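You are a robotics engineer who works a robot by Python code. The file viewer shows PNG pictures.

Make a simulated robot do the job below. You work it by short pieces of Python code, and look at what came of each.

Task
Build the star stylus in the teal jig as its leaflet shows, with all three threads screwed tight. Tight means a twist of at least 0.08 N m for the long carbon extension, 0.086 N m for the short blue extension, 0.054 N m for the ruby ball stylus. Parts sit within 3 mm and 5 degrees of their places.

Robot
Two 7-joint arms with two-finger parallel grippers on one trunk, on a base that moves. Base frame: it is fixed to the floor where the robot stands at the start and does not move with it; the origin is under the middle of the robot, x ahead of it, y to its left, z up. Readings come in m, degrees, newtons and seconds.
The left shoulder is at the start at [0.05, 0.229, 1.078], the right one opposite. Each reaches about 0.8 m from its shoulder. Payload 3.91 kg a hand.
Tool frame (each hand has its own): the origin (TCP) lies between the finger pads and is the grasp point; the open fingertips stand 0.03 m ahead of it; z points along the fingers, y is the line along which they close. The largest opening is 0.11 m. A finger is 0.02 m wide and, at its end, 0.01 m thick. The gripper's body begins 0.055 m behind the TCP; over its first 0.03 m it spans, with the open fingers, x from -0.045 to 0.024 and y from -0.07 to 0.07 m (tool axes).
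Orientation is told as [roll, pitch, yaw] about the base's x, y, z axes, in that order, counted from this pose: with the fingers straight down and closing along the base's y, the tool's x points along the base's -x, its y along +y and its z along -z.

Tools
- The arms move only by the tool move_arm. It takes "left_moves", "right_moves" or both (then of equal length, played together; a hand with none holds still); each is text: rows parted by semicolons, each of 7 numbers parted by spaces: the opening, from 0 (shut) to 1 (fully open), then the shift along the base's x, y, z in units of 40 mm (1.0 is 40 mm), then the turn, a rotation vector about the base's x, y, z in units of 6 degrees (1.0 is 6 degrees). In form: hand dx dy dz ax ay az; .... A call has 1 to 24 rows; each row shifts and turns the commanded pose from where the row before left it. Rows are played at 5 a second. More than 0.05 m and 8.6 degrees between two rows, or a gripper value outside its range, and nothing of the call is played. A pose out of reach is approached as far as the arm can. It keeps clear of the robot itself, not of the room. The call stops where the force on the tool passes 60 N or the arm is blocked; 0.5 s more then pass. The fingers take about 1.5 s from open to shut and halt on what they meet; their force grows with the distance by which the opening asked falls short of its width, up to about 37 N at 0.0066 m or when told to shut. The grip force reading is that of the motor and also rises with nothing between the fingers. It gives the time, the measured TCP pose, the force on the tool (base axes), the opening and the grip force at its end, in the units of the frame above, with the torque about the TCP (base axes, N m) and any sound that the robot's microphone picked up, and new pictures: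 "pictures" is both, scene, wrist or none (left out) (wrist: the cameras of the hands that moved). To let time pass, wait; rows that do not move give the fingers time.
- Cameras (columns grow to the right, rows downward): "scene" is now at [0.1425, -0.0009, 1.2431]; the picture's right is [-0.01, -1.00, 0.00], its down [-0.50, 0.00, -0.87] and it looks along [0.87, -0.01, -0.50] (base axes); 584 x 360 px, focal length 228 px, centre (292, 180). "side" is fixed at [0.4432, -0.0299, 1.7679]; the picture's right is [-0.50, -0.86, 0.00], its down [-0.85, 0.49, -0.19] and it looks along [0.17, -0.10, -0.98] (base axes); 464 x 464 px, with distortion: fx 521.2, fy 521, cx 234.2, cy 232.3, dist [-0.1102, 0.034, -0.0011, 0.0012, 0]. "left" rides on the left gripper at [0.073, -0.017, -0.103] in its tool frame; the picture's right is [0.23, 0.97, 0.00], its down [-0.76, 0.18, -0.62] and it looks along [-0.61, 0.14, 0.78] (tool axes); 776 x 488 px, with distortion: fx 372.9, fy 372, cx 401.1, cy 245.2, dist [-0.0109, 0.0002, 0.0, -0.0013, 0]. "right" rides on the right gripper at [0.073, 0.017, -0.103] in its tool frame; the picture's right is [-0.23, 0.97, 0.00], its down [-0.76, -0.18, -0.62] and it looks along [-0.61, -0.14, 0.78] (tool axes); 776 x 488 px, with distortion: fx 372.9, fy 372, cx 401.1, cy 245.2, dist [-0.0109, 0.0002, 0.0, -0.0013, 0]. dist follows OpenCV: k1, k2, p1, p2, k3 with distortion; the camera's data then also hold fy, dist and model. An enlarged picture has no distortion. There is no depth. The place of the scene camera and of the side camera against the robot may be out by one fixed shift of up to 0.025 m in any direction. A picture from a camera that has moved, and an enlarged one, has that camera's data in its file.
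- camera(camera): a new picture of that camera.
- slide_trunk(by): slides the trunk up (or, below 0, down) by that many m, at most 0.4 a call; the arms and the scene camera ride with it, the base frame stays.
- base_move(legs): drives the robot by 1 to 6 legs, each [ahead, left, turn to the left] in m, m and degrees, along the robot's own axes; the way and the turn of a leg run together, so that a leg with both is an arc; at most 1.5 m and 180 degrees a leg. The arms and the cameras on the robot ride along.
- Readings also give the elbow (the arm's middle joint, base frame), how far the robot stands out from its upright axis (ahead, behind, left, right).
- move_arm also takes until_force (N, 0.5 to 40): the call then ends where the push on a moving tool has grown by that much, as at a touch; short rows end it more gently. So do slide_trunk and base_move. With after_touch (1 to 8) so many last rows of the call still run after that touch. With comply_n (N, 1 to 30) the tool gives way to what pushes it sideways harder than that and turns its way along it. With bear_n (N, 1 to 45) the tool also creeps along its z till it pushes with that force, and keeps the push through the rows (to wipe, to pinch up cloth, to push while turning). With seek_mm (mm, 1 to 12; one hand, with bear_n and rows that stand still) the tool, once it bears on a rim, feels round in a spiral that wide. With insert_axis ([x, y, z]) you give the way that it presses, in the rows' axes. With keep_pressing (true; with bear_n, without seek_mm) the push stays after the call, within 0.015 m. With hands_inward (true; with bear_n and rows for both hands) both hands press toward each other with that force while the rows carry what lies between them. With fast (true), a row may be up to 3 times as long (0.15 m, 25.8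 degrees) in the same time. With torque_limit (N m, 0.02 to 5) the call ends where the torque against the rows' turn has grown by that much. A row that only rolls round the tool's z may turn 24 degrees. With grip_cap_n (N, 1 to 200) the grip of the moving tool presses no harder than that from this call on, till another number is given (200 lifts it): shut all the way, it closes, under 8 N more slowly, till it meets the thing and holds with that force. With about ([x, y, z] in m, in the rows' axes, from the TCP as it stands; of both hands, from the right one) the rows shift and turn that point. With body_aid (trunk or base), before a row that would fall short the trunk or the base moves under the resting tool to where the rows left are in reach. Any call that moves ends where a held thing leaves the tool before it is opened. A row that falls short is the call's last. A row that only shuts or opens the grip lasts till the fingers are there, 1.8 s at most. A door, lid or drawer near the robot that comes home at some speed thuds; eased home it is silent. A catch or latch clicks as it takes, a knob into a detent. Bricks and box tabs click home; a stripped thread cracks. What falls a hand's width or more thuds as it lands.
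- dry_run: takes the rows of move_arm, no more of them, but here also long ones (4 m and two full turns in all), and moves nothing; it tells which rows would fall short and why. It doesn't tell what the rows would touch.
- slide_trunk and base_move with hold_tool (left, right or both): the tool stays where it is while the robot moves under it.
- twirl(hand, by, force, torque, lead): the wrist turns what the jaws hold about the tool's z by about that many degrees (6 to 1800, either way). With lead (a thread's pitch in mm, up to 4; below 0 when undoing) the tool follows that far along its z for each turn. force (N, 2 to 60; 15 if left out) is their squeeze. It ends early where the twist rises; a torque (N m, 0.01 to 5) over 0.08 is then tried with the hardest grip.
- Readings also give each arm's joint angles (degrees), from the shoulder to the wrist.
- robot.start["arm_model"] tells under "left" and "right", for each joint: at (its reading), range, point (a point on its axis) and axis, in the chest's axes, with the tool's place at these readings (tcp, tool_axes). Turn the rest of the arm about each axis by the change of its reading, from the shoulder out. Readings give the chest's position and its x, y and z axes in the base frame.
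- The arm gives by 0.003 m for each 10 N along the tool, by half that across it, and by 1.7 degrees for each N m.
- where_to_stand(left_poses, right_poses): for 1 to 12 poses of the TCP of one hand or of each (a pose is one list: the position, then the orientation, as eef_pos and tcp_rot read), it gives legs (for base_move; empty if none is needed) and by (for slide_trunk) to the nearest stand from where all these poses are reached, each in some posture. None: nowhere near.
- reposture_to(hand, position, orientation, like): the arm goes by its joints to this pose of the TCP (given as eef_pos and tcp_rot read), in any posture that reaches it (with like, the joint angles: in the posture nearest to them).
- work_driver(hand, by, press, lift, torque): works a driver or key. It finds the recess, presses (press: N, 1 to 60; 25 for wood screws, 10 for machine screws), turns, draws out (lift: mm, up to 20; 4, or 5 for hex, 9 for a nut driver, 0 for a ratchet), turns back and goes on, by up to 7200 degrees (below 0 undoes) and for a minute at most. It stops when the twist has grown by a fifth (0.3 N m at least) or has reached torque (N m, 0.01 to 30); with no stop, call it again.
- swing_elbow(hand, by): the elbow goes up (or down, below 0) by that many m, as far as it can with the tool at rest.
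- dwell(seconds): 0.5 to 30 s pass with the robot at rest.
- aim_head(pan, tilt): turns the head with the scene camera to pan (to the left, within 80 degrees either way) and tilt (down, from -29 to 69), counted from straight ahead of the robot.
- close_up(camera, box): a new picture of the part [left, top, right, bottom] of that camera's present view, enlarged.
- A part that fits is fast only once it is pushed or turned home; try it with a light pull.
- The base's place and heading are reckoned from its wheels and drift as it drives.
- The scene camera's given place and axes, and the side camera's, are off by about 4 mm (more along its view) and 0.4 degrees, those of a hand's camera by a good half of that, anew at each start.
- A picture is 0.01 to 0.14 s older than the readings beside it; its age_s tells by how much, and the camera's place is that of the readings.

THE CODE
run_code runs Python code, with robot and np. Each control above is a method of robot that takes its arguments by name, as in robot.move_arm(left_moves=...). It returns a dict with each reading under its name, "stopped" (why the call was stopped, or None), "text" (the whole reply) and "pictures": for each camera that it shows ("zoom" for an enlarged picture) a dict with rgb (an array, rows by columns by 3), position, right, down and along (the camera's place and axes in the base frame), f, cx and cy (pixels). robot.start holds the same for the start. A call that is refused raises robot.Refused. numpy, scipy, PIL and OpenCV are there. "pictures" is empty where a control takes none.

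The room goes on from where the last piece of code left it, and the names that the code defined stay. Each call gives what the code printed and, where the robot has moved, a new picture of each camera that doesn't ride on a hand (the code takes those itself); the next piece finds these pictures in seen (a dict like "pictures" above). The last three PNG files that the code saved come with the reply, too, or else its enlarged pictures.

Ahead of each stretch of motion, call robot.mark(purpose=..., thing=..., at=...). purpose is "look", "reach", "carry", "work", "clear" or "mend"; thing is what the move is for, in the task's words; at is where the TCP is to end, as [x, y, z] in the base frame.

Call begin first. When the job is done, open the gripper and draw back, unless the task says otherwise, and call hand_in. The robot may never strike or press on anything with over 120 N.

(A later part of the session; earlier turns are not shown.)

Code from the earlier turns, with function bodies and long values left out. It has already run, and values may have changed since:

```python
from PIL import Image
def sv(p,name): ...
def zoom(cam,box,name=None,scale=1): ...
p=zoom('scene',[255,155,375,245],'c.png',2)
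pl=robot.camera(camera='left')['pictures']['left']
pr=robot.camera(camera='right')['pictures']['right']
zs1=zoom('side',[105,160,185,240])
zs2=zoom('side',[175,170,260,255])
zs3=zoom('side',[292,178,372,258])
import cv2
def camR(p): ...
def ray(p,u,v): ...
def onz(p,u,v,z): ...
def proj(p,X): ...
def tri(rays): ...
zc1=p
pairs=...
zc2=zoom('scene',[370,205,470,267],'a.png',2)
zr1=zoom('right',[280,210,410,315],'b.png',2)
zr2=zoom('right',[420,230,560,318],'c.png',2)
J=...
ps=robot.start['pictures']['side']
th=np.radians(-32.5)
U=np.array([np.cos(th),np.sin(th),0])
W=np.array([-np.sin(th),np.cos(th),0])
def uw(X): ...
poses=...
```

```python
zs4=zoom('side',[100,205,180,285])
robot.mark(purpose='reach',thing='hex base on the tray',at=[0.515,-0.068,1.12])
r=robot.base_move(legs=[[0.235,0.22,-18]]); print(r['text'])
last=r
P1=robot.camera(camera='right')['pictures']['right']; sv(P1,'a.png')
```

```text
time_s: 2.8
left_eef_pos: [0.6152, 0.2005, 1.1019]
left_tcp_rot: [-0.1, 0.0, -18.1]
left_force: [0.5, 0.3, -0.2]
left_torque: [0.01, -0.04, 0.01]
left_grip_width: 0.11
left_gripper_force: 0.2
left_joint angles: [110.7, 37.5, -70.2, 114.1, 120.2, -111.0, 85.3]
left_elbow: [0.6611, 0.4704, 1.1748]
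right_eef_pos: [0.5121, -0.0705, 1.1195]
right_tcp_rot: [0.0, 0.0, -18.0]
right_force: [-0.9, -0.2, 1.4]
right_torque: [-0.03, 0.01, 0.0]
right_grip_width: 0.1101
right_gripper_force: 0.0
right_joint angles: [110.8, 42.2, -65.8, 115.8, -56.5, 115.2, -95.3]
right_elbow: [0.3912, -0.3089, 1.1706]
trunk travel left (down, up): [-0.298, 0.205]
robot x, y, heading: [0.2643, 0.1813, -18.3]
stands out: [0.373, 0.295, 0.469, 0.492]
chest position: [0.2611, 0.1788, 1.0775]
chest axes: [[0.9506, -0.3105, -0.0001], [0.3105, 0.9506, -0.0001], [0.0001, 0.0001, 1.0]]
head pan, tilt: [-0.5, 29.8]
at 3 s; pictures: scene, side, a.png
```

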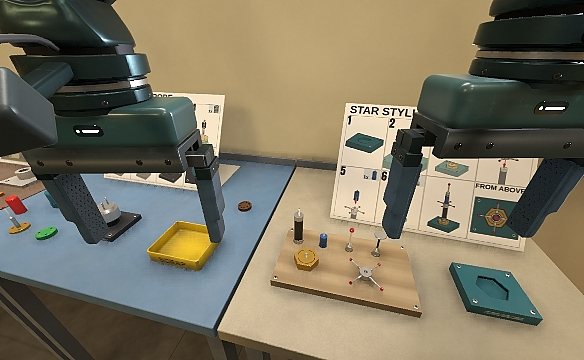

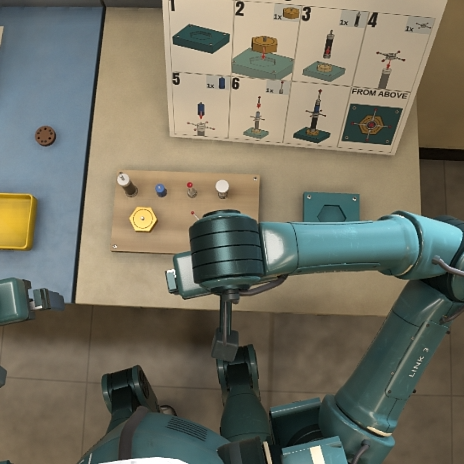

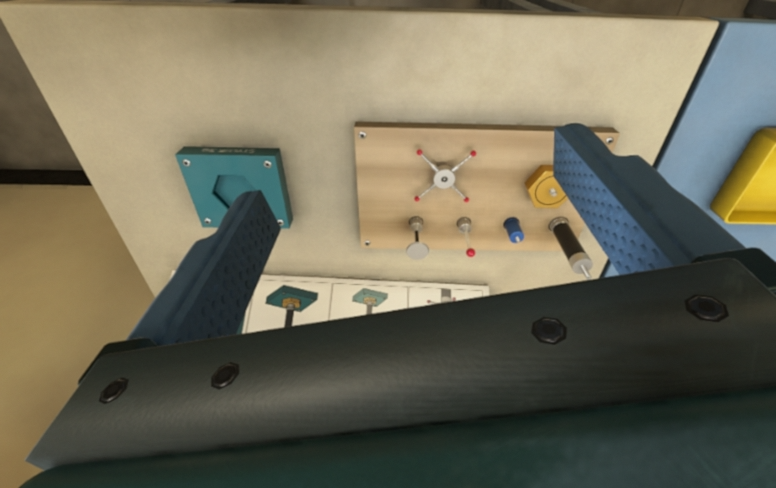

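```python
from scipy.spatial.transform import Rotation as Rot
R0=np.diag([-1.,1,-1])
def toolR(rpy): return Rot.from_euler('xyz',rpy,degrees=True).as_matrix()@R0
for P,rr in ((pr,robot.start),(P1,last)):
    R=toolR(rr['right_tcp_rot']); print(rr['right_eef_pos'],rr['right_tcp_rot'],P['position'],R.T@(P['position']-rr['right_eef_pos'])); print(camR(P)@R)
print(robot.camera(camera='right')['pictures']['right']['position'])
print({k:v for k,v in seen['scene'].items() if k!='rgb'})
h1a=zoom('right',[340,110,500,270],'a.png',2); h1b=zoom('right',[480,120,630,290],'b.png',2); h1c=zoom('right',[160,135,310,235],'c.png',2)
```

```text
[0.3146, -0.1594, 1.1206] [0.0, 0.0, 0.0] [ 0.2412 -0.1427  1.2235] [ 0.0734  0.0167 -0.1029]
[[-0.2264  0.974  -0.0008]
 [-0.7615 -0.1775 -0.6233]
 [-0.6073 -0.1405  0.782 ]]
[0.5121, -0.0705, 1.1195] [0.0, 0.0, -18.0] [ 0.448  -0.0326  1.2224] [ 0.0727  0.0162 -0.1029]
[[-0.2263  0.9741 -0.0006]
 [-0.7626 -0.1776 -0.622 ]
 [-0.606  -0.1403  0.783 ]]
[ 0.448  -0.0326  1.2224]
{'position': array([0.3977, 0.1339, 1.2431]), 'right': array([-0.318 , -0.9481,  0.0001]), 'down': array([-0.4719,  0.1581, -0.8673]), 'along': array([ 0.8223, -0.2759, -0.4977]), 'f': 227.9, 'cx': 292.0, 'cy': 180.0, 'age_s': 0.045}
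at 3 s; pictures: a.png, b.png, c.png
```

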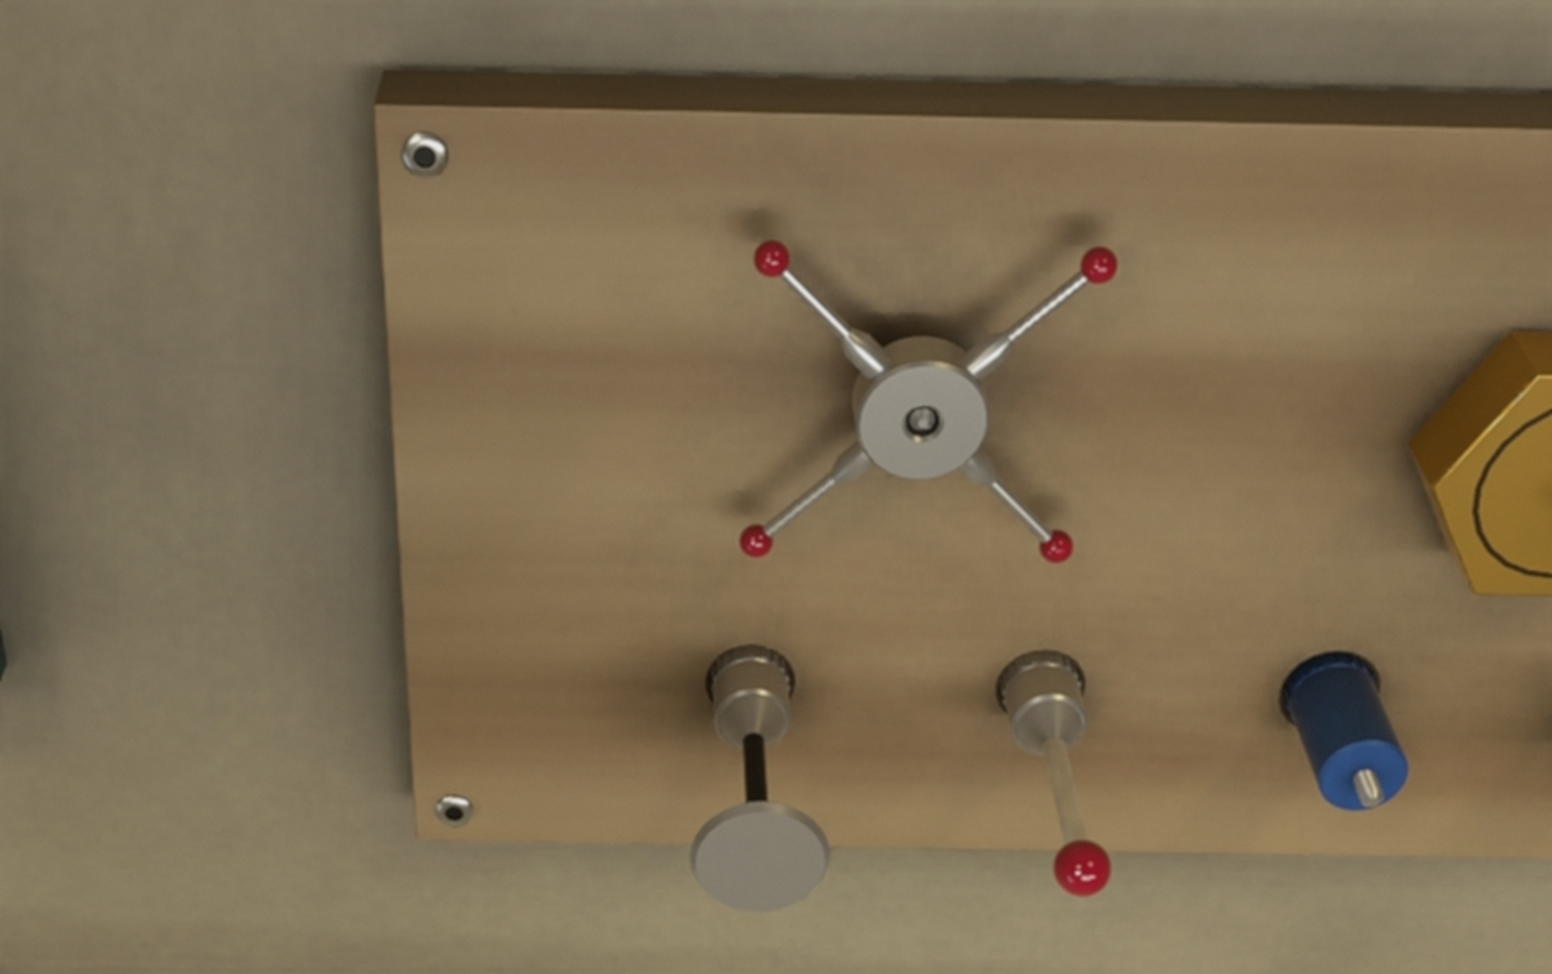

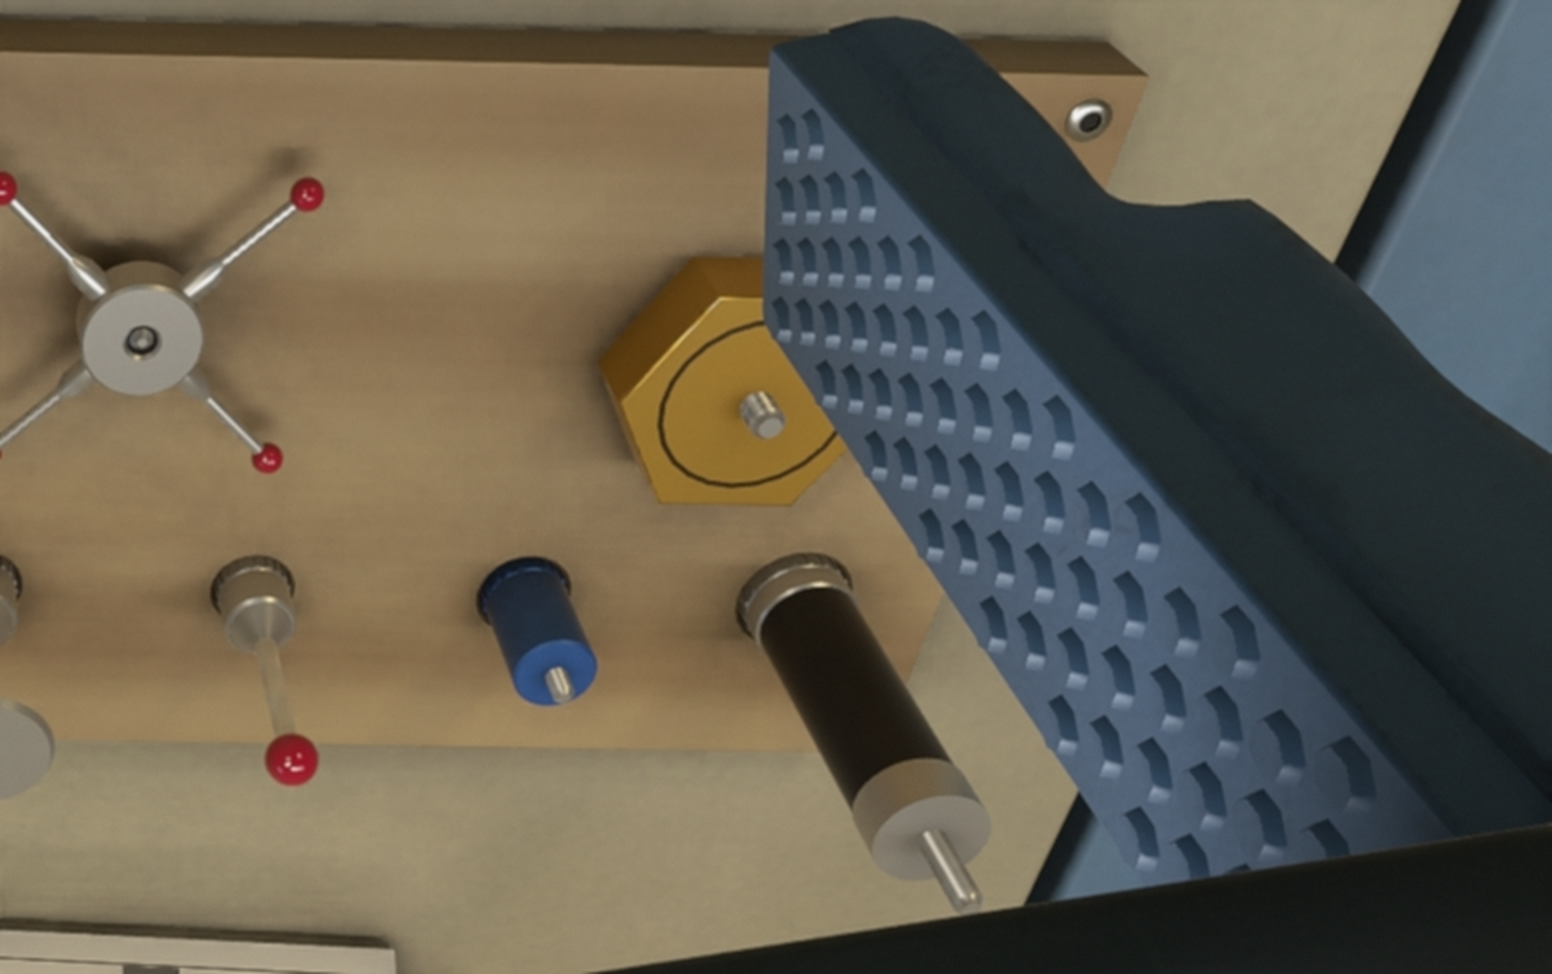

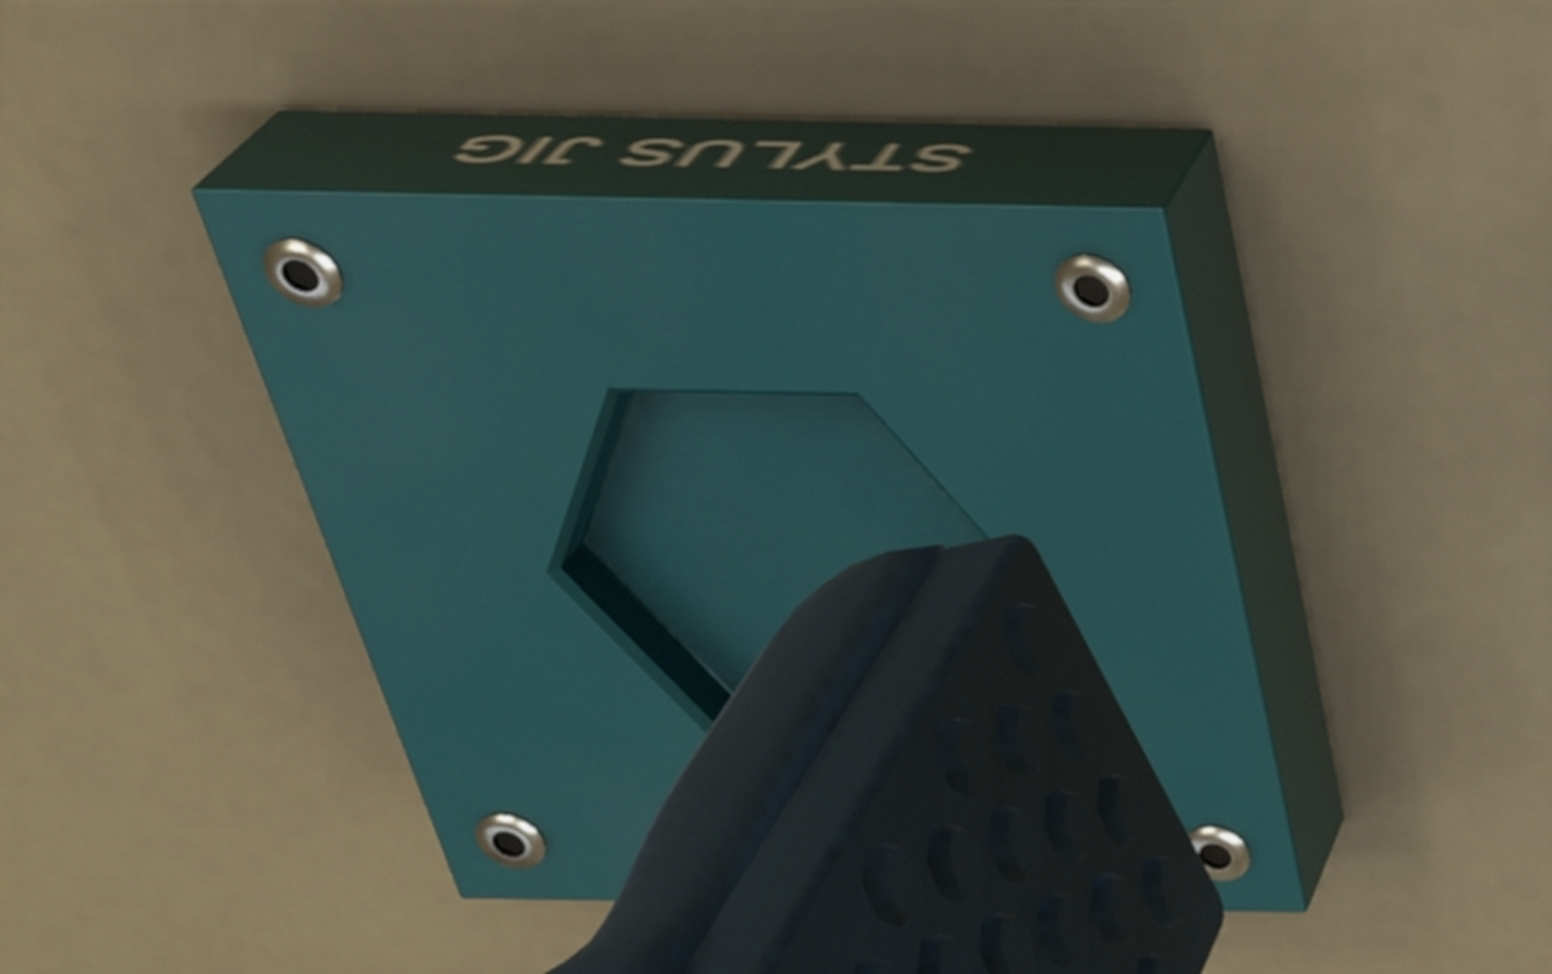

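```python
c1a=zoom('scene',[262,205,362,275],'a.png',2); c1b=zoom('scene',[320,222,420,298],'b.png',2); c1c=zoom('scene',[440,255,550,330],'c.png',2)
```

```text
at 3 s; pictures: a.png, b.png, c.png
```

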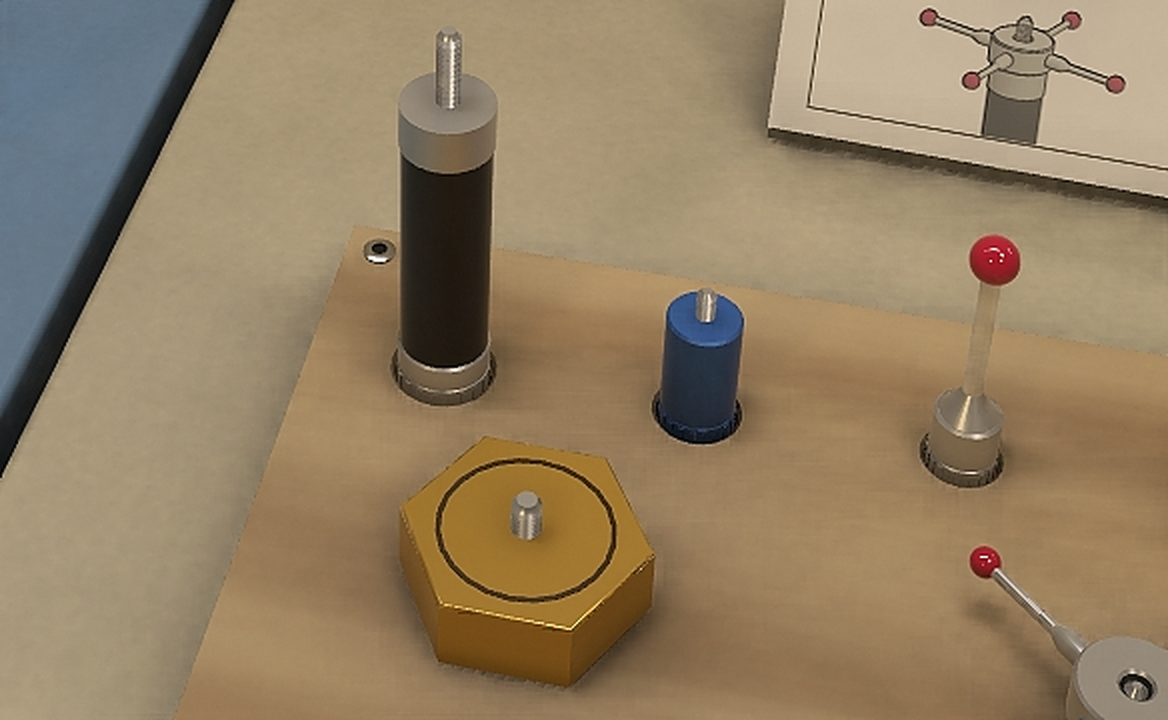

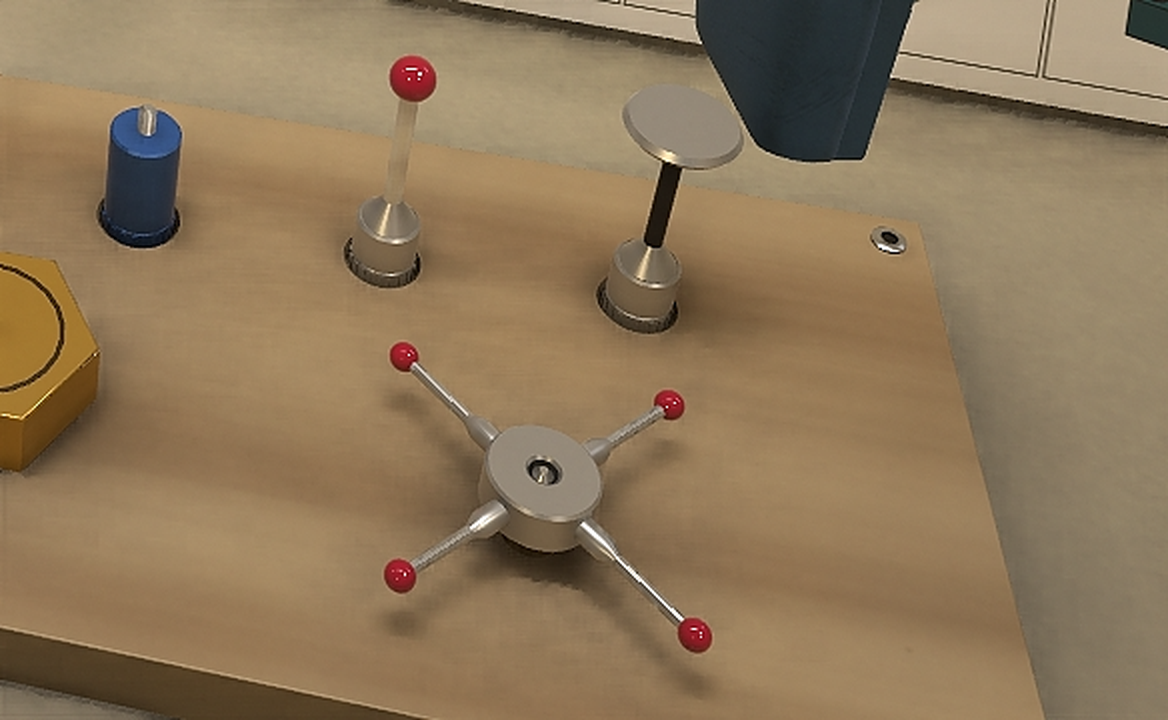

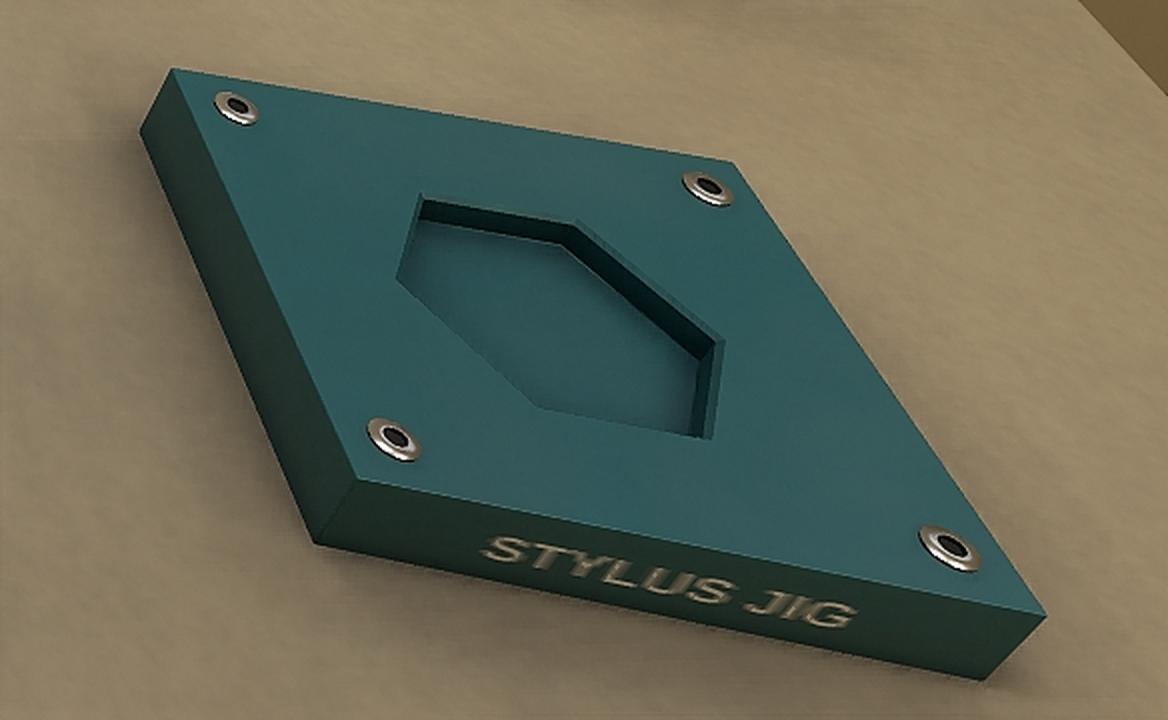

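```python
from scipy.optimize import least_squares
OBS=[]  # (view, name, xn, yn, sigma)
VIEWS={}
def addview(v,p,kind,sp,sr): VIEWS[v]=dict(R=camR(p),o=np.array(p['position'],float),kind=kind,sp=sp,sr=np.radians(sr))
def ob(v,p,d,s=2,sig=0.8):
    for n,(a,b) in d.items(): OBS.append((v,n,((a+0.5)/s-p['cx'])/p['f'],((b+0.5)/s-p['cy'])/p['f'],sig/p['f']))
addview('side',zs1,'fix',0.015,0.5); addview('sc0',zc1,'fix',0.015,0.5); addview('sc1',c1a,'fix',0.015,0.4)
addview('h0',zr1,'hand',np.array([0.006,0.006,0.0005]),np.array([0.06,0.06,0.5])); addview('h1',h1a,'hand',0.0003,0.05)
ob('side',zs1,{'hexstud':(433,668),'carbstud':(185,189),'bluestud':(630,317),'carbtop':(213,227),'bluetop':(635,329),'xBL':(373,543),'xBR':(534,548),'xR':(603,686),'xFR':(514,821),'xFL':(352,814),'xL':(283,676)})
ob('side',zs2,{'ruby':(162,162),'starA':(194,467),'starB':(518,479),'starC':(503,800),'starD':(175,787),'starhub':(346,626),'tsFR':(849,891),'tsBR':(876,92)})
ob('side',zs3,{k:v[0] for k,v in J.items()}); ob('side',zs3,{'sFL':(191,672),'sBL':(197,217),'BL':(140,163)})
ob('sc0',zc2,{k:v[1] for k,v in J.items()}); ob('h0',zr1,{k:v[2] for k,v in J.items()}); ob('h0',zr1,{'sFL':(1094,468),'sBL':(947,824),'BL':(991,870)})
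ob('h0',zr2,{'tsFR':(461,332),'starC':(880,589)})
ob('sc0',zc1,{'ruby':(643,199),'starA':(598,354),'starB':(741,401),'starC':(676,488),'starD':(526,433),'starhub':(636,406),'tsFR':(832,603),'tsBR':(966,375),'tsFL':(173,356),'hexstud':(362,279),'carbstud':(376,36),'bluestud':(503,211)},sig=1)
ob('h1',h1a,{'tsFR':(424,156),'tsBR':(454,813),'starC':(771,258),'starD':(1099,265),'starB':(756,541),'starA':(1056,546),'starhub':(923,421),'ruby':(1082,867),'disc':(759,860)})
ob('h1',h1b,{'tsFL':(1090,121),'hexstud':(769,426),'carbstud':(969,903),'carbtop':(931,838),'bluetop':(555,672),'bluestud':(562,695),'xFR':(721,296),'xR':(619,402),'xBR':(659,503),'xBL':(792,506)})
ob('h1',h1c,{'FR':(193,188),'FL':(1165,208),'BR':(461,897),'BL':(1305,911),'sFR':(299,275),'sFL':(1091,290),'sBR':(508,843),'sBL':(1215,856),'hFR':(609,388),'hFL':(859,393),'hR':(547,571),'tFR':(279,111),'tFL':(1212,129)})
ob('sc1',c1a,{'carbstud':(449,33),'carbtop':(448,103),'bluestud':(707,292),'bluetop':(705,318),'hexstud':(527,498),'ruby':(995,260),'starA':(985,562),'tsBL':(379,248),'xBL':(486,436),'xBR':(607,457),'xR':(656,556),'xFR':(573,629),'xFL':(440,603),'xL':(400,509)})
ob('sc1',c1b,{'starB':(668,404),'starC':(695,635),'starD':(400,576),'starhub':(544,471),'tsBR':(889,237),'disc':(684,124)})
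ob('sc1',c1c,{'BL':(173,68),'BR':(734,162),'FR':(1047,616),'FL':(357,478),'sBL':(237,105),'sBR':(709,186),'sFR':(952,545),'sFL':(395,437),'hBL':(420,192),'hBR':(578,220),'hR':(726,341),'hFR':(712,439),'hFL':(538,406),'hL':(396,278),'tFR':(983,681),'tFL':(314,543),'pBL':(420,220),'pBR':(561,244)})
ob('side',zs1,{'tsBL':(186,159)},sig=1.5); ob('side',zs2,{'disc':(1445-928,176)})
# nominal mount
RcT=camR(pr)@toolR(robot.start['right_tcp_rot']); RcT2=camR(P1)@toolR(last['right_tcp_rot'])
RcT=Rot.from_matrix([RcT,RcT2]).mean().as_matrix(); ocT=np.array([0.0730,0.0169,-0.1029])
fa=zoom('right',[520,110,650,192],'a.png',2); fb=zoom('right',[190,175,320,257]); 
Image.fromarray((255*(fb['rgb']/255.)**0.6).astype(np.uint8)).resize((1552,976),Image.LANCZOS).save('b.png')
PTS={}; PADS=[]
def pose(v,d,m):
    V=VIEWS[v]; R=V['R']@Rot.from_rotvec(d[3:]).as_matrix().T; o=V['o']+d[:3]
    if V['kind']=='hand':
        o=o+R.T@m[:3]; R=Rot.from_rotvec(m[3:]).as_matrix().T@R
    return R,o
LEVEL=[['FR','FL','BR','BL','hL','hBL','hBR','hR','hFR','hFL'],['tsFR','tsBR','tsFL','tsBL'],['sFR','sFL','sBR','sBL']]
def BA(verbose=True):
    global MOUNT,DV
    vs=list(VIEWS); cnt={}
    for o in OBS: cnt.setdefault(o[1],[]).append(o)
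    ns=[n for n in cnt if len({o[0] for o in cnt[n]})>1]
    for n in ns:
        if n not in PTS:
            PTS[n]=tri([(VIEWS[o[0]]['o'],(lambda d:d/np.linalg.norm(d))(VIEWS[o[0]]['R'].T@[o[2],o[3],1])) for o in cnt[n]])[0]
    O=[o for o in OBS if o[1] in ns]; vi=np.array([vs.index(o[0]) for o in O]); ni=np.array([ns.index(o[1]) for o in O]); xy=np.array([o[2:4] for o in O]); sg=np.array([o[4] for o in O])
    def res(x):
        m=x[:6]; D=x[8:8+6*len(vs)].reshape(-1,6); X=x[8+6*len(vs):].reshape(-1,3)
        PS=[pose(v,D[i],m) for i,v in enumerate(vs)]; Rs=np.array([p[0] for p in PS]); os_=np.array([p[1] for p in PS])
        c=np.einsum('nij,nj->ni',Rs[vi],X[ni]-os_[vi]); out=[((c[:,:2]/c[:,2:]-xy)/sg[:,None]).ravel(),m[:3]/0.0025,m[3:]/np.radians(0.25),[(x[6]-0.01)/0.001,(x[7]-0.03)/0.001]]
        for i,v in enumerate(vs): out+= [D[i,:3]/VIEWS[v]['sp'],D[i,3:]/VIEWS[v]['sr']]
        for L in LEVEL:
            z=np.array([X[ns.index(n),2] for n in L if n in ns]); out.append((z-z.mean())/0.00005)
        Rm=Rot.from_rotvec(m[3:]).as_matrix().T@RcT; om=ocT+RcT.T@m[:3]
        for sx,y,xn,yn,s in PADS:
            c=Rm@(np.array([sx*x[6],y,x[7]])-om); out.append((c[:2]/c[2]-[xn,yn])/s)
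        return np.concatenate(out)
    x0=np.concatenate([np.zeros(6),[0.01,0.03],np.zeros(6*len(vs)),np.array([PTS[n] for n in ns]).ravel()])
    s=least_squares(res,x0,x_scale=0.001,loss='soft_l1',f_scale=2); x=s.x
    MOUNT=x[:6]; DV={v:x[8+6*i:14+6*i] for i,v in enumerate(vs)}
    for i,n in enumerate(ns): PTS[n]=x[8+6*len(vs)+3*i:][:3].copy()
    C=np.linalg.inv(s.jac.T@s.jac); sd=np.sqrt(np.diag(C))
    if verbose:
        e=np.linalg.norm(s.fun[:2*len(O)].reshape(-1,2),axis=1)
        print('rms',np.sqrt((e**2).mean()),'bad',[(O[i][0],O[i][1],round(e[i],1)) for i in np.where(e>2.5)[0]])
        print('mount tool mm',RcT.T@MOUNT[:3]*1000,'deg',np.degrees(MOUNT[3:]),'sd',sd[:3]*1000,'pad',x[6:8],'pt sd',sd[-3:]*1000)
        for v in vs[:5]+vs[5:][-6:]: print(v,DV[v][:3]*1000,np.degrees(DV[v][3:]))
BA()
for n in PTS: print(n,PTS[n])
```

```text
rms 0.5962157218600248 bad []
mount tool mm [0.3922 0.4457 0.0578] deg [ 0.1032  0.0054 -0.1104] sd [2.4017 2.412  2.4114] pad [0.01 0.03] pt sd [6.6763 2.8451 6.8377]
side [-1.6331 -7.1857  2.4282] [-0.0456 -0.0423  0.2619]
sc0 [ 4.424  -4.3389 -0.5396] [ 0.0986  0.097  -0.2792]
sc1 [ 7.512  -5.6271  0.1769] [ 0.1636  0.1622 -0.1997]
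h0 [-1.4869  0.7243 -0.469 ] [ 0.0015  0.0343 -0.0609]
h1 [-0.0003  0.0049  0.1572] [-0.0081 -0.017   0.0041]
hexstud [0.6927 0.0014 0.8961]
carbstud [ 0.7525 -0.0038  0.9619]
bluestud [ 0.723  -0.0502  0.9058]
carbtop [ 0.752  -0.0038  0.9452]
bluetop [ 0.7232 -0.05    0.8988]
xBL [0.7165 0.0006 0.8892]
xBR [ 0.7037 -0.0203  0.8887]
xR [ 0.6797 -0.0194  0.8877]
xFR [0.6676 0.0024 0.8894]
xFL [0.681 0.023 0.889]
xL [0.7055 0.0223 0.8874]
ruby [ 0.6938 -0.0963  0.9265]
starA [ 0.6591 -0.079   0.8858]
starB [ 0.6316 -0.1231  0.8857]
starC [ 0.5872 -0.0952  0.8861]
starD [ 0.615  -0.0512  0.8859]
starhub [ 0.6233 -0.0872  0.8903]
tsFR [ 0.5488 -0.1366  0.8739]
tsBR [ 0.6615 -0.2076  0.8739]
FR [ 0.4679 -0.3062  0.8767]
FL [ 0.5206 -0.2225  0.8767]
BR [ 0.5431 -0.3539  0.8767]
sFR [ 0.4799 -0.3037  0.8779]
sBR [ 0.5405 -0.3419  0.8779]
hL [ 0.5459 -0.2659  0.8767]
hBL [ 0.5582 -0.2891  0.8767]
hBR [ 0.544  -0.3117  0.8767]
hR [ 0.5178 -0.3105  0.8767]
hFR [ 0.5057 -0.2874  0.8767]
hFL [ 0.5198 -0.265   0.8767]
pBL [ 0.5564 -0.289   0.8708]
pBR [ 0.5436 -0.3107  0.8702]
tFR [ 0.4679 -0.3065  0.8572]
tFL [ 0.5207 -0.2226  0.8572]
sFL [ 0.5234 -0.2347  0.8779]
sBL [ 0.584  -0.2729  0.8779]
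BL [ 0.5959 -0.27    0.8767]
tsFL [0.6779 0.0686 0.8739]
disc [ 0.6648 -0.1429  0.9254]
tsBL [ 0.7907 -0.0023  0.8739]
at 3 s; pictures: a.png, b.png
```

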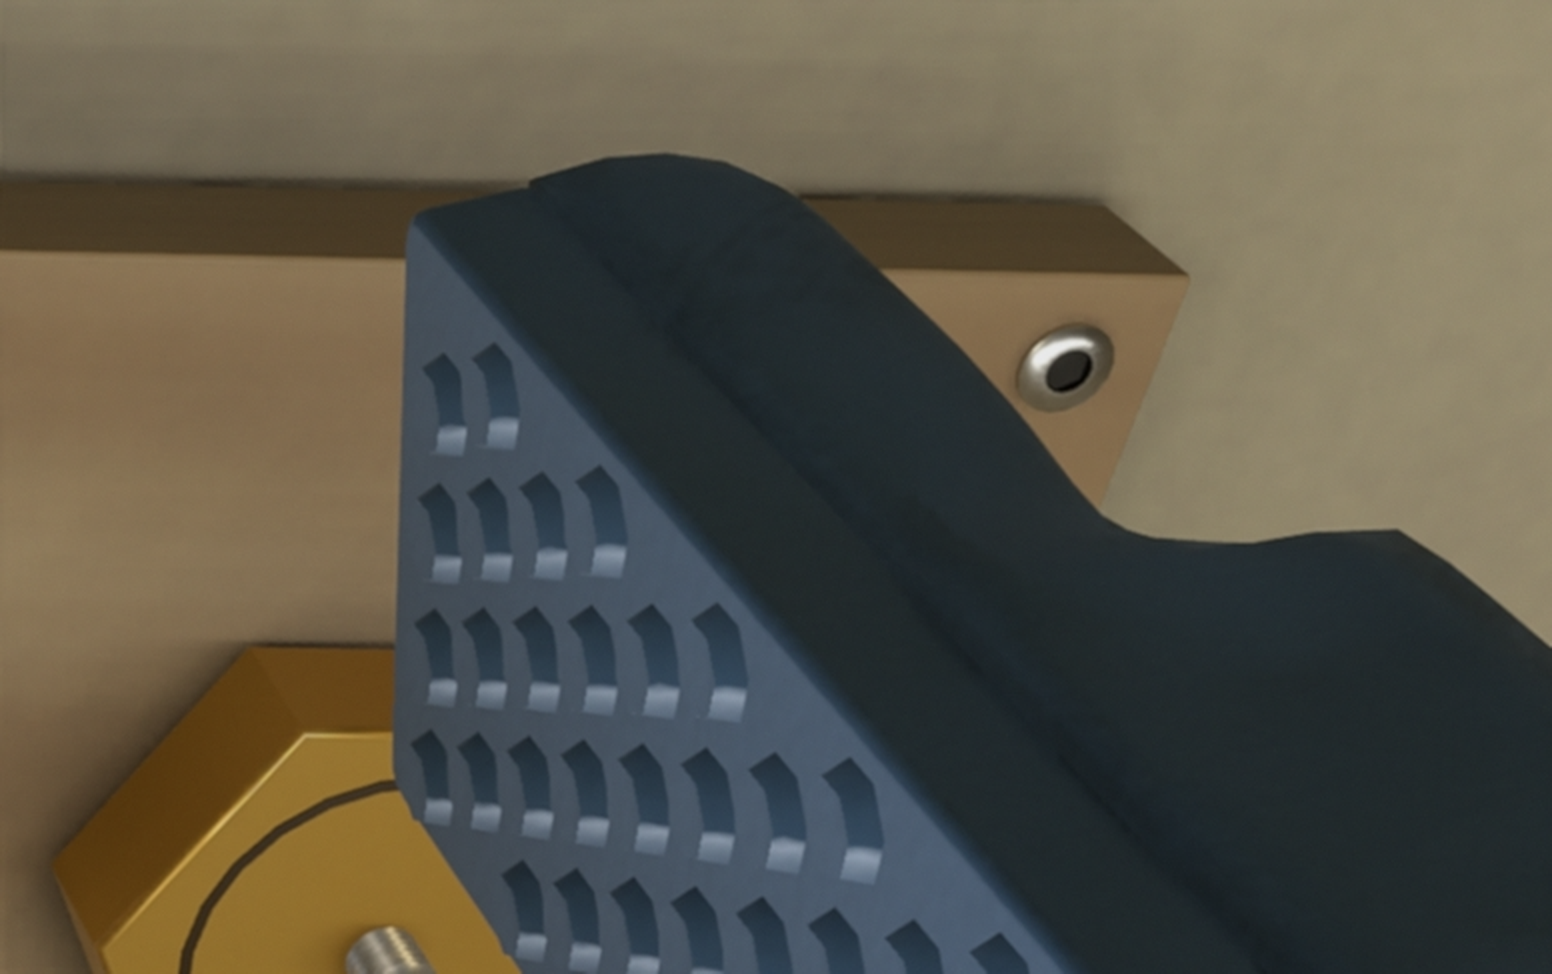

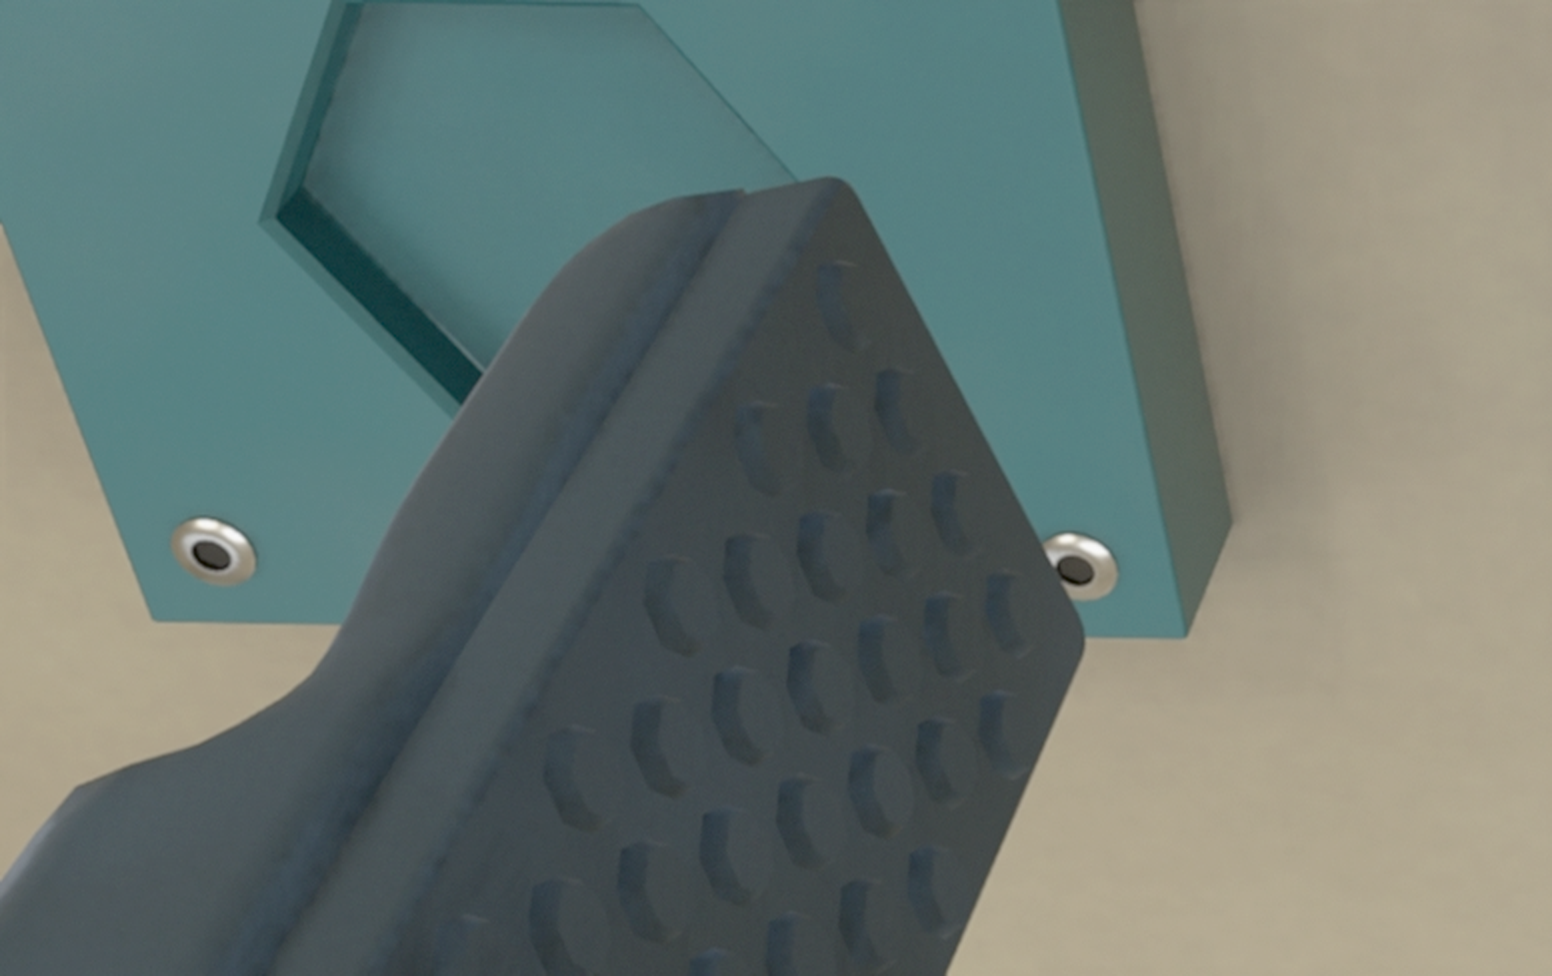

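```python
def toolray(p,u,v,s=2,m=None):
    m=MOUNT if m is None else m
    Rm=Rot.from_rotvec(m[3:]).as_matrix().T@RcT; om=ocT+RcT.T@m[:3]
    return om,Rm.T@np.array([((u+.5)/s-p['cx'])/p['f'],((v+.5)/s-p['cy'])/p['f'],1])
padpts=((fa,(409,213),0.0554,1),(fa,(392,778),0.0554,-1),(fb,(843,173),-0.0554,1),(fb,(1090,637),-0.0554,-1))
for p_,uv,y,sx in padpts+((h1b,(1160,878),0.0554,-1),(h1b,(1455,835),0.0554,1),(fb,(945,975),-0.0554,-1),(fb,(385,975),-0.0554,1)):
    o,d=toolray(p_,*uv,m=np.zeros(6)); print((o+d*(y-o[1])/d[1])*1000)
# motion helpers
CMD=dict(p=np.array(last['right_eef_pos']),R=Rot.from_euler('xyz',last['right_tcp_rot'],degrees=True),g=1.0)
def fmt(rows): return '; '.join(' '.join('%.4f'%v for v in r) for r in rows)
def path(way,yaw=None,g=None,n=None,R=None,step=0.03,gspan=(0,1),rspan=(0,1),start=None):
    """smooth rows from the commanded pose through way points (corners rounded)"""
    S=start or CMD
    pts=np.array([S['p']]+[np.array(w,float) for w in way])
    for _ in range(4):
        if len(pts)<3: break
        q=[pts[0]]
        for i in range(len(pts)-1):
            L=np.linalg.norm(pts[i+1]-pts[i]); a=min(0.25,0.02/max(L,1e-9))
            if i>0: q.append(pts[i]*(1-a)+pts[i+1]*a)
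            if i<len(pts)-2: q.append(pts[i]*a+pts[i+1]*(1-a))
        q.append(pts[-1]); pts=np.array(q)
    sl=np.r_[0,np.cumsum(np.linalg.norm(np.diff(pts,axis=0),axis=1))]
    Rt=R if R is not None else (S['R'] if yaw is None else Rot.from_euler('z',yaw,degrees=True))
    rv=(Rt*S['R'].inv()).as_rotvec(degrees=True); g=S['g'] if g is None else g
    if n is None: n=int(min(24,max(2,np.ceil(1.5*sl[-1]/step),np.ceil(1.5*np.linalg.norm(rv)/7.5/(rspan[1]-rspan[0])))))
    t=np.linspace(0,1,n+1); e=t*t*(3-2*t)
    P=np.array([np.interp(e*sl[-1],sl,pts[:,k]) for k in range(3)]).T if sl[-1]>0 else np.tile(pts[0],(n+1,1))
    er=np.clip((e-rspan[0])/(rspan[1]-rspan[0]),0,1); eg=np.clip((t-gspan[0])/(gspan[1]-gspan[0]),0,1)
    rows=[[S['g']+(g-S['g'])*eg[i+1],*((P[i+1]-P[i])/0.04),*(rv*(er[i+1]-er[i])/6)] for i in range(n)]
    return rows,dict(p=pts[-1].copy(),R=Rt,g=g)
def show(r):
    for l in r['text'].split('\n'):
        if not l.startswith(('left_','stands','chest axes','head','robot x','trunk')): print(l)
def play(rows,end=None,**kw):
    global last
    last=robot.move_arm(right_moves=fmt(rows),**kw); show(last)
    if end is not None and not last['stopped']: CMD.update(end); print('cmd',CMD['p'],CMD['R'].as_euler('xyz',degrees=True))
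    else: sync(); CMD['g']=rows[-1][0]
    return last
def sync(): CMD.update(p=np.array(last['right_eef_pos']),R=Rot.from_euler('xyz',last['right_tcp_rot'],degrees=True))
def go(way,kw={},**k): return play(*path(way,**k),**kw)
d=PTS['tsFL']-PTS['tsFR']; print('tray yaw',np.degrees(np.arctan2(d[1],d[0]))-90)
d=PTS['FL']-PTS['FR']+PTS['BL']-PTS['BR']; print('jig yaw',np.degrees(np.arctan2(d[1],d[0]))-90)
for a,b in (('xL','xR'),('xBL','xFR'),('xFL','xBR')):
    d=PTS[a]-PTS[b]; print(np.degrees(np.arctan2(d[1],d[0]))-90,np.linalg.norm(d))
for tgt,yaw in (([0.685,0.0,0.98],-2.3),([0.693,0.0,0.91],-2.3),([0.752,0,0.95],-2.3),([0.752,0,1.0],-2.3),([0.532,-0.288,0.91],-2.3),([0.532,-0.288,0.91],-62.3),([0.532,-0.288,1.12],-32)):
    print(tgt,yaw,robot.dry_run(right_moves=fmt(path([tgt],yaw=yaw)[0]))['text'])
```

```text
[17.5541 55.4    15.6834]
[-0.4435 55.4    15.9312]
[ 11.8056 -55.4     28.7842]
[ -8.1937 -55.4     28.7493]
[  1.0096  55.4    -36.725 ]
[ 17.6028  55.4    -52.1283]
[ -8.1521 -55.4      9.4935]
[ 11.5549 -55.4    -13.108 ]
tray yaw -32.177939045535496
jig yaw -32.17282601514675
-31.83787898271025 0.04906670460335273
-92.11839291346237 0.04891262015371275
27.70350489627924 0.04895001310853772
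[0.685, 0.0, 0.98] -2.3 every row is in reach
[0.693, 0.0, 0.91] -2.3 every row is in reach
[0.752, 0, 0.95] -2.3 every row is in reach
[0.752, 0, 1.0] -2.3 every row is in reach
[0.532, -0.288, 0.91] -2.3 every row is in reach
[0.532, -0.288, 0.91] -62.3 every row is in reach
[0.532, -0.288, 1.12] -32 every row is in reach
at 3 s; pictures: scene, side
```

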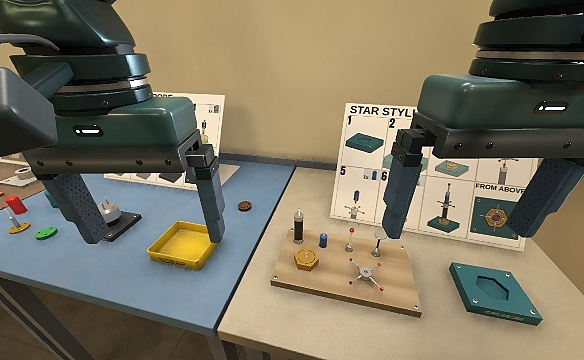

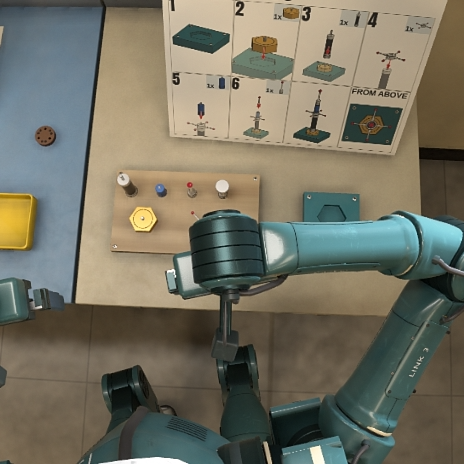

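```python
robot.mark(purpose='reach',thing='hex base',at=[0.692,0.0,0.91])
go([[0.675,-0.003,1.01],[0.689,-0.001,0.955]],yaw=-2.2,g=0.58,step=0.035)
P2=robot.camera(camera='right')['pictures']['right']; sv(P2,'a.png'); L2=last
R=toolR(last['right_tcp_rot']); print(R.T@(P2['position']-last['right_eef_pos'])); print(camR(P2)@R)
```

```text
time_s: 5.5
right_eef_pos: [0.6881, 0.0008, 0.9554]
right_tcp_rot: [-0.2, -0.1, -2.1]
right_force: [0.6, -0.5, 0.1]
right_torque: [-0.01, 0.01, 0.0]
right_grip_width: 0.0642
right_gripper_force: 0.0
right_joint angles: [101.2, 19.6, -92.6, 90.5, -79.6, 91.2, -125.2]
right_elbow: [0.4917, -0.2251, 1.1347]
right joints allow a turn about the tool's z of: [320.0, -40.0]
chest position: [0.2614, 0.1789, 1.0778]
cmd [ 0.689 -0.001  0.955] [ 0.   0.  -2.2]
[ 0.0717  0.0166 -0.1027]
[[-0.2278  0.9737  0.0007]
 [-0.7612 -0.1776 -0.6237]
 [-0.6072 -0.1426  0.7817]]
at 6 s; pictures: scene, side, a.png
```

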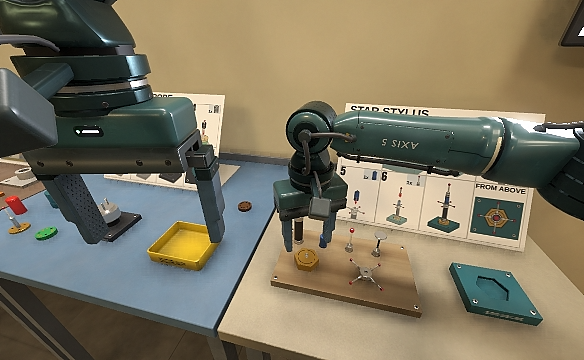

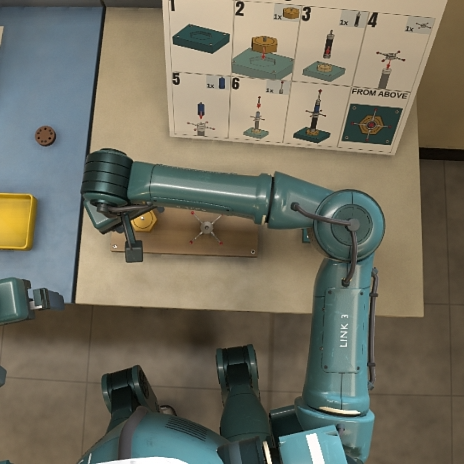

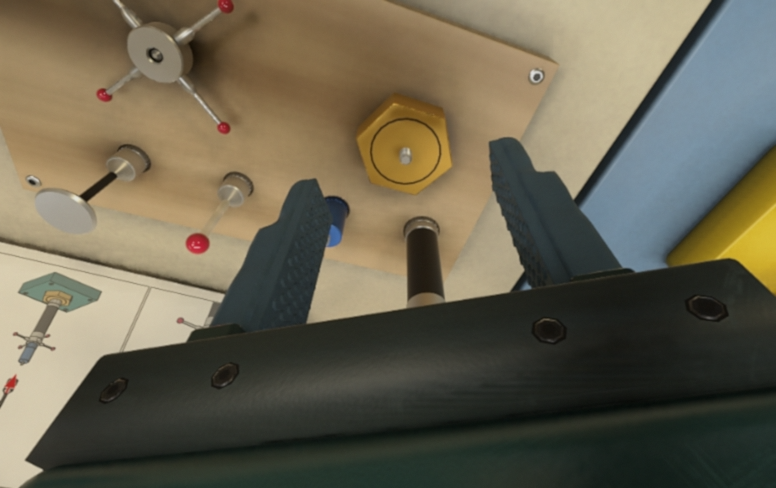

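```python
from scipy import ndimage as ndi
def corr(p,v=None):
    """picture with corrected camera pose"""
    q=dict(p)
    if v is None:
        R=camR(p); o=np.array(p['position'])+R.T@MOUNT[:3]; R=Rot.from_rotvec(MOUNT[3:]).as_matrix().T@R
    else: R,o=pose(v,DV[v],MOUNT)
    q.update(position=o,right=R[0],down=R[1],along=R[2]); return q
def zat(cam,uv,w=130,name=None,scale=1):
    Wd,H={'right':(776,488),'left':(776,488),'scene':(584,360),'side':(464,464)}[cam]; h=w*H/Wd
    x0=float(np.clip(uv[0]-w/2,0,Wd-w)); y0=float(np.clip(uv[1]-h/2,0,H-h))
    return zoom(cam,[int(x0),int(y0),int(x0+w),int(y0+h)],name,scale)
def blob(z,uv,rad,kind,tol):
    im=cv2.GaussianBlur(z['rgb'],(0,0),1.2).astype(float)
    if kind=='red': m=(im[...,0]>2.0*im[...,1])&(im[...,0]>45)&(im[...,2]>0.55*im[...,1])
    else:
        m=(im.max(2)<58)
    lab,n=ndi.label(m); best=None
    for i in range(1,n+1):
        mm=(lab==i)
        if mm.sum()<0.3*np.pi*rad**2 or mm.sum()>3*np.pi*rad**2: continue
        if mm[0].any() or mm[-1].any() or mm[:,0].any() or mm[:,-1].any(): continue
        c=max(cv2.findContours(mm.astype(np.uint8),cv2.RETR_EXTERNAL,cv2.CHAIN_APPROX_NONE)[0],key=len); hull=cv2.convexHull(c)
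        if cv2.contourArea(c)<0.85*cv2.contourArea(hull) or len(hull)<6: continue
        e=cv2.fitEllipse(hull); cc=np.array(e[0]); dd=np.linalg.norm(cc-uv)
        if dd<tol and (best is None or dd<best[0]): best=(dd,cc,e)
    return best
FEAT={n:('red',0.0027) for n in ('starA','starB','starC','starD')}; FEAT['ruby']=('red',0.0047)
FEAT.update({n:('blk',0.0018) for n in ('tsFR','tsFL','tsBR','tsBL','sFR','sFL','sBR','sBL')})
READ={}
def autoview(v,skip=(),save='f.png'):
    P=robot.camera(camera='right')['pictures']['right']; q=corr(P); addview(v,P,'hand',0.0004,0.06); READ[v]=(last,dict(CMD)); th=[]
    OBS[:]=[o for o in OBS if o[0]!=v]
    for n,(kind,r) in FEAT.items():
        if n in skip: continue
        dep=(PTS[n]-q['position'])@q['along']
        if dep<0.03: continue
        uv=proj(q,PTS[n])
        if not(8<uv[0]<768 and 8<uv[1]<365-uv[0]*0.15): continue
        z=zat('right',uv); qz=corr(z); b=blob(z,proj(qz,PTS[n]),z['f']*r/dep,kind,z['f']*0.005/dep)
        if b:
            ob(v,z,{n:b[1]},s=1,sig=1.0); im=z['rgb'].copy(); cv2.ellipse(im,b[2],(0,255,0),1)
            t=cv2.getRectSubPix(im,(200,200),tuple(map(float,b[1]))); cv2.putText(t,n,(3,15),0,0.5,(255,255,255)); th.append(t)
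    if th and save: Image.fromarray(np.hstack(th)).save(save)
    return P
P2=autoview('h2')
h2a=zoom('right',[285,85,535,260]); 
def gam(p,name,g=0.65,s=2): Image.fromarray((255*(p['rgb']/255.)**g).astype(np.uint8)).resize((p['rgb'].shape[1]*s,p['rgb'].shape[0]*s),Image.LANCZOS).save(name)
gam(h2a,'a.png')
c2=zoom('scene',[255,212,355,275]); gam(c2,'b.png')
BA()
```

```text
rms 0.5927125700742558 bad []
mount tool mm [ 0.9725 -0.311   0.0612] deg [ 0.1455  0.0444 -0.1637] sd [2.0463 2.201  2.3012] pad [0.01 0.03] pt sd [2.5311 2.3457 2.6777]
side [-1.7529 -7.9943  1.8009] [-0.0139  0.0178  0.3138]
sc0 [ 3.8203 -5.0555 -0.6003] [ 0.1075  0.1174 -0.2239]
sc1 [ 6.5334 -6.2067  0.056 ] [ 0.1701  0.1873 -0.1515]
h0 [-1.3959  1.0315 -0.4602] [ 0.0042  0.0299 -0.0732]
h1 [-0.036   0.0443  0.1299] [-0.0002 -0.0115 -0.0061]
h2 [ 0.0642 -0.0701  0.041 ] [-0.0109 -0.0042  0.0187]
at 6 s; pictures: f.png, a.png, b.png
```

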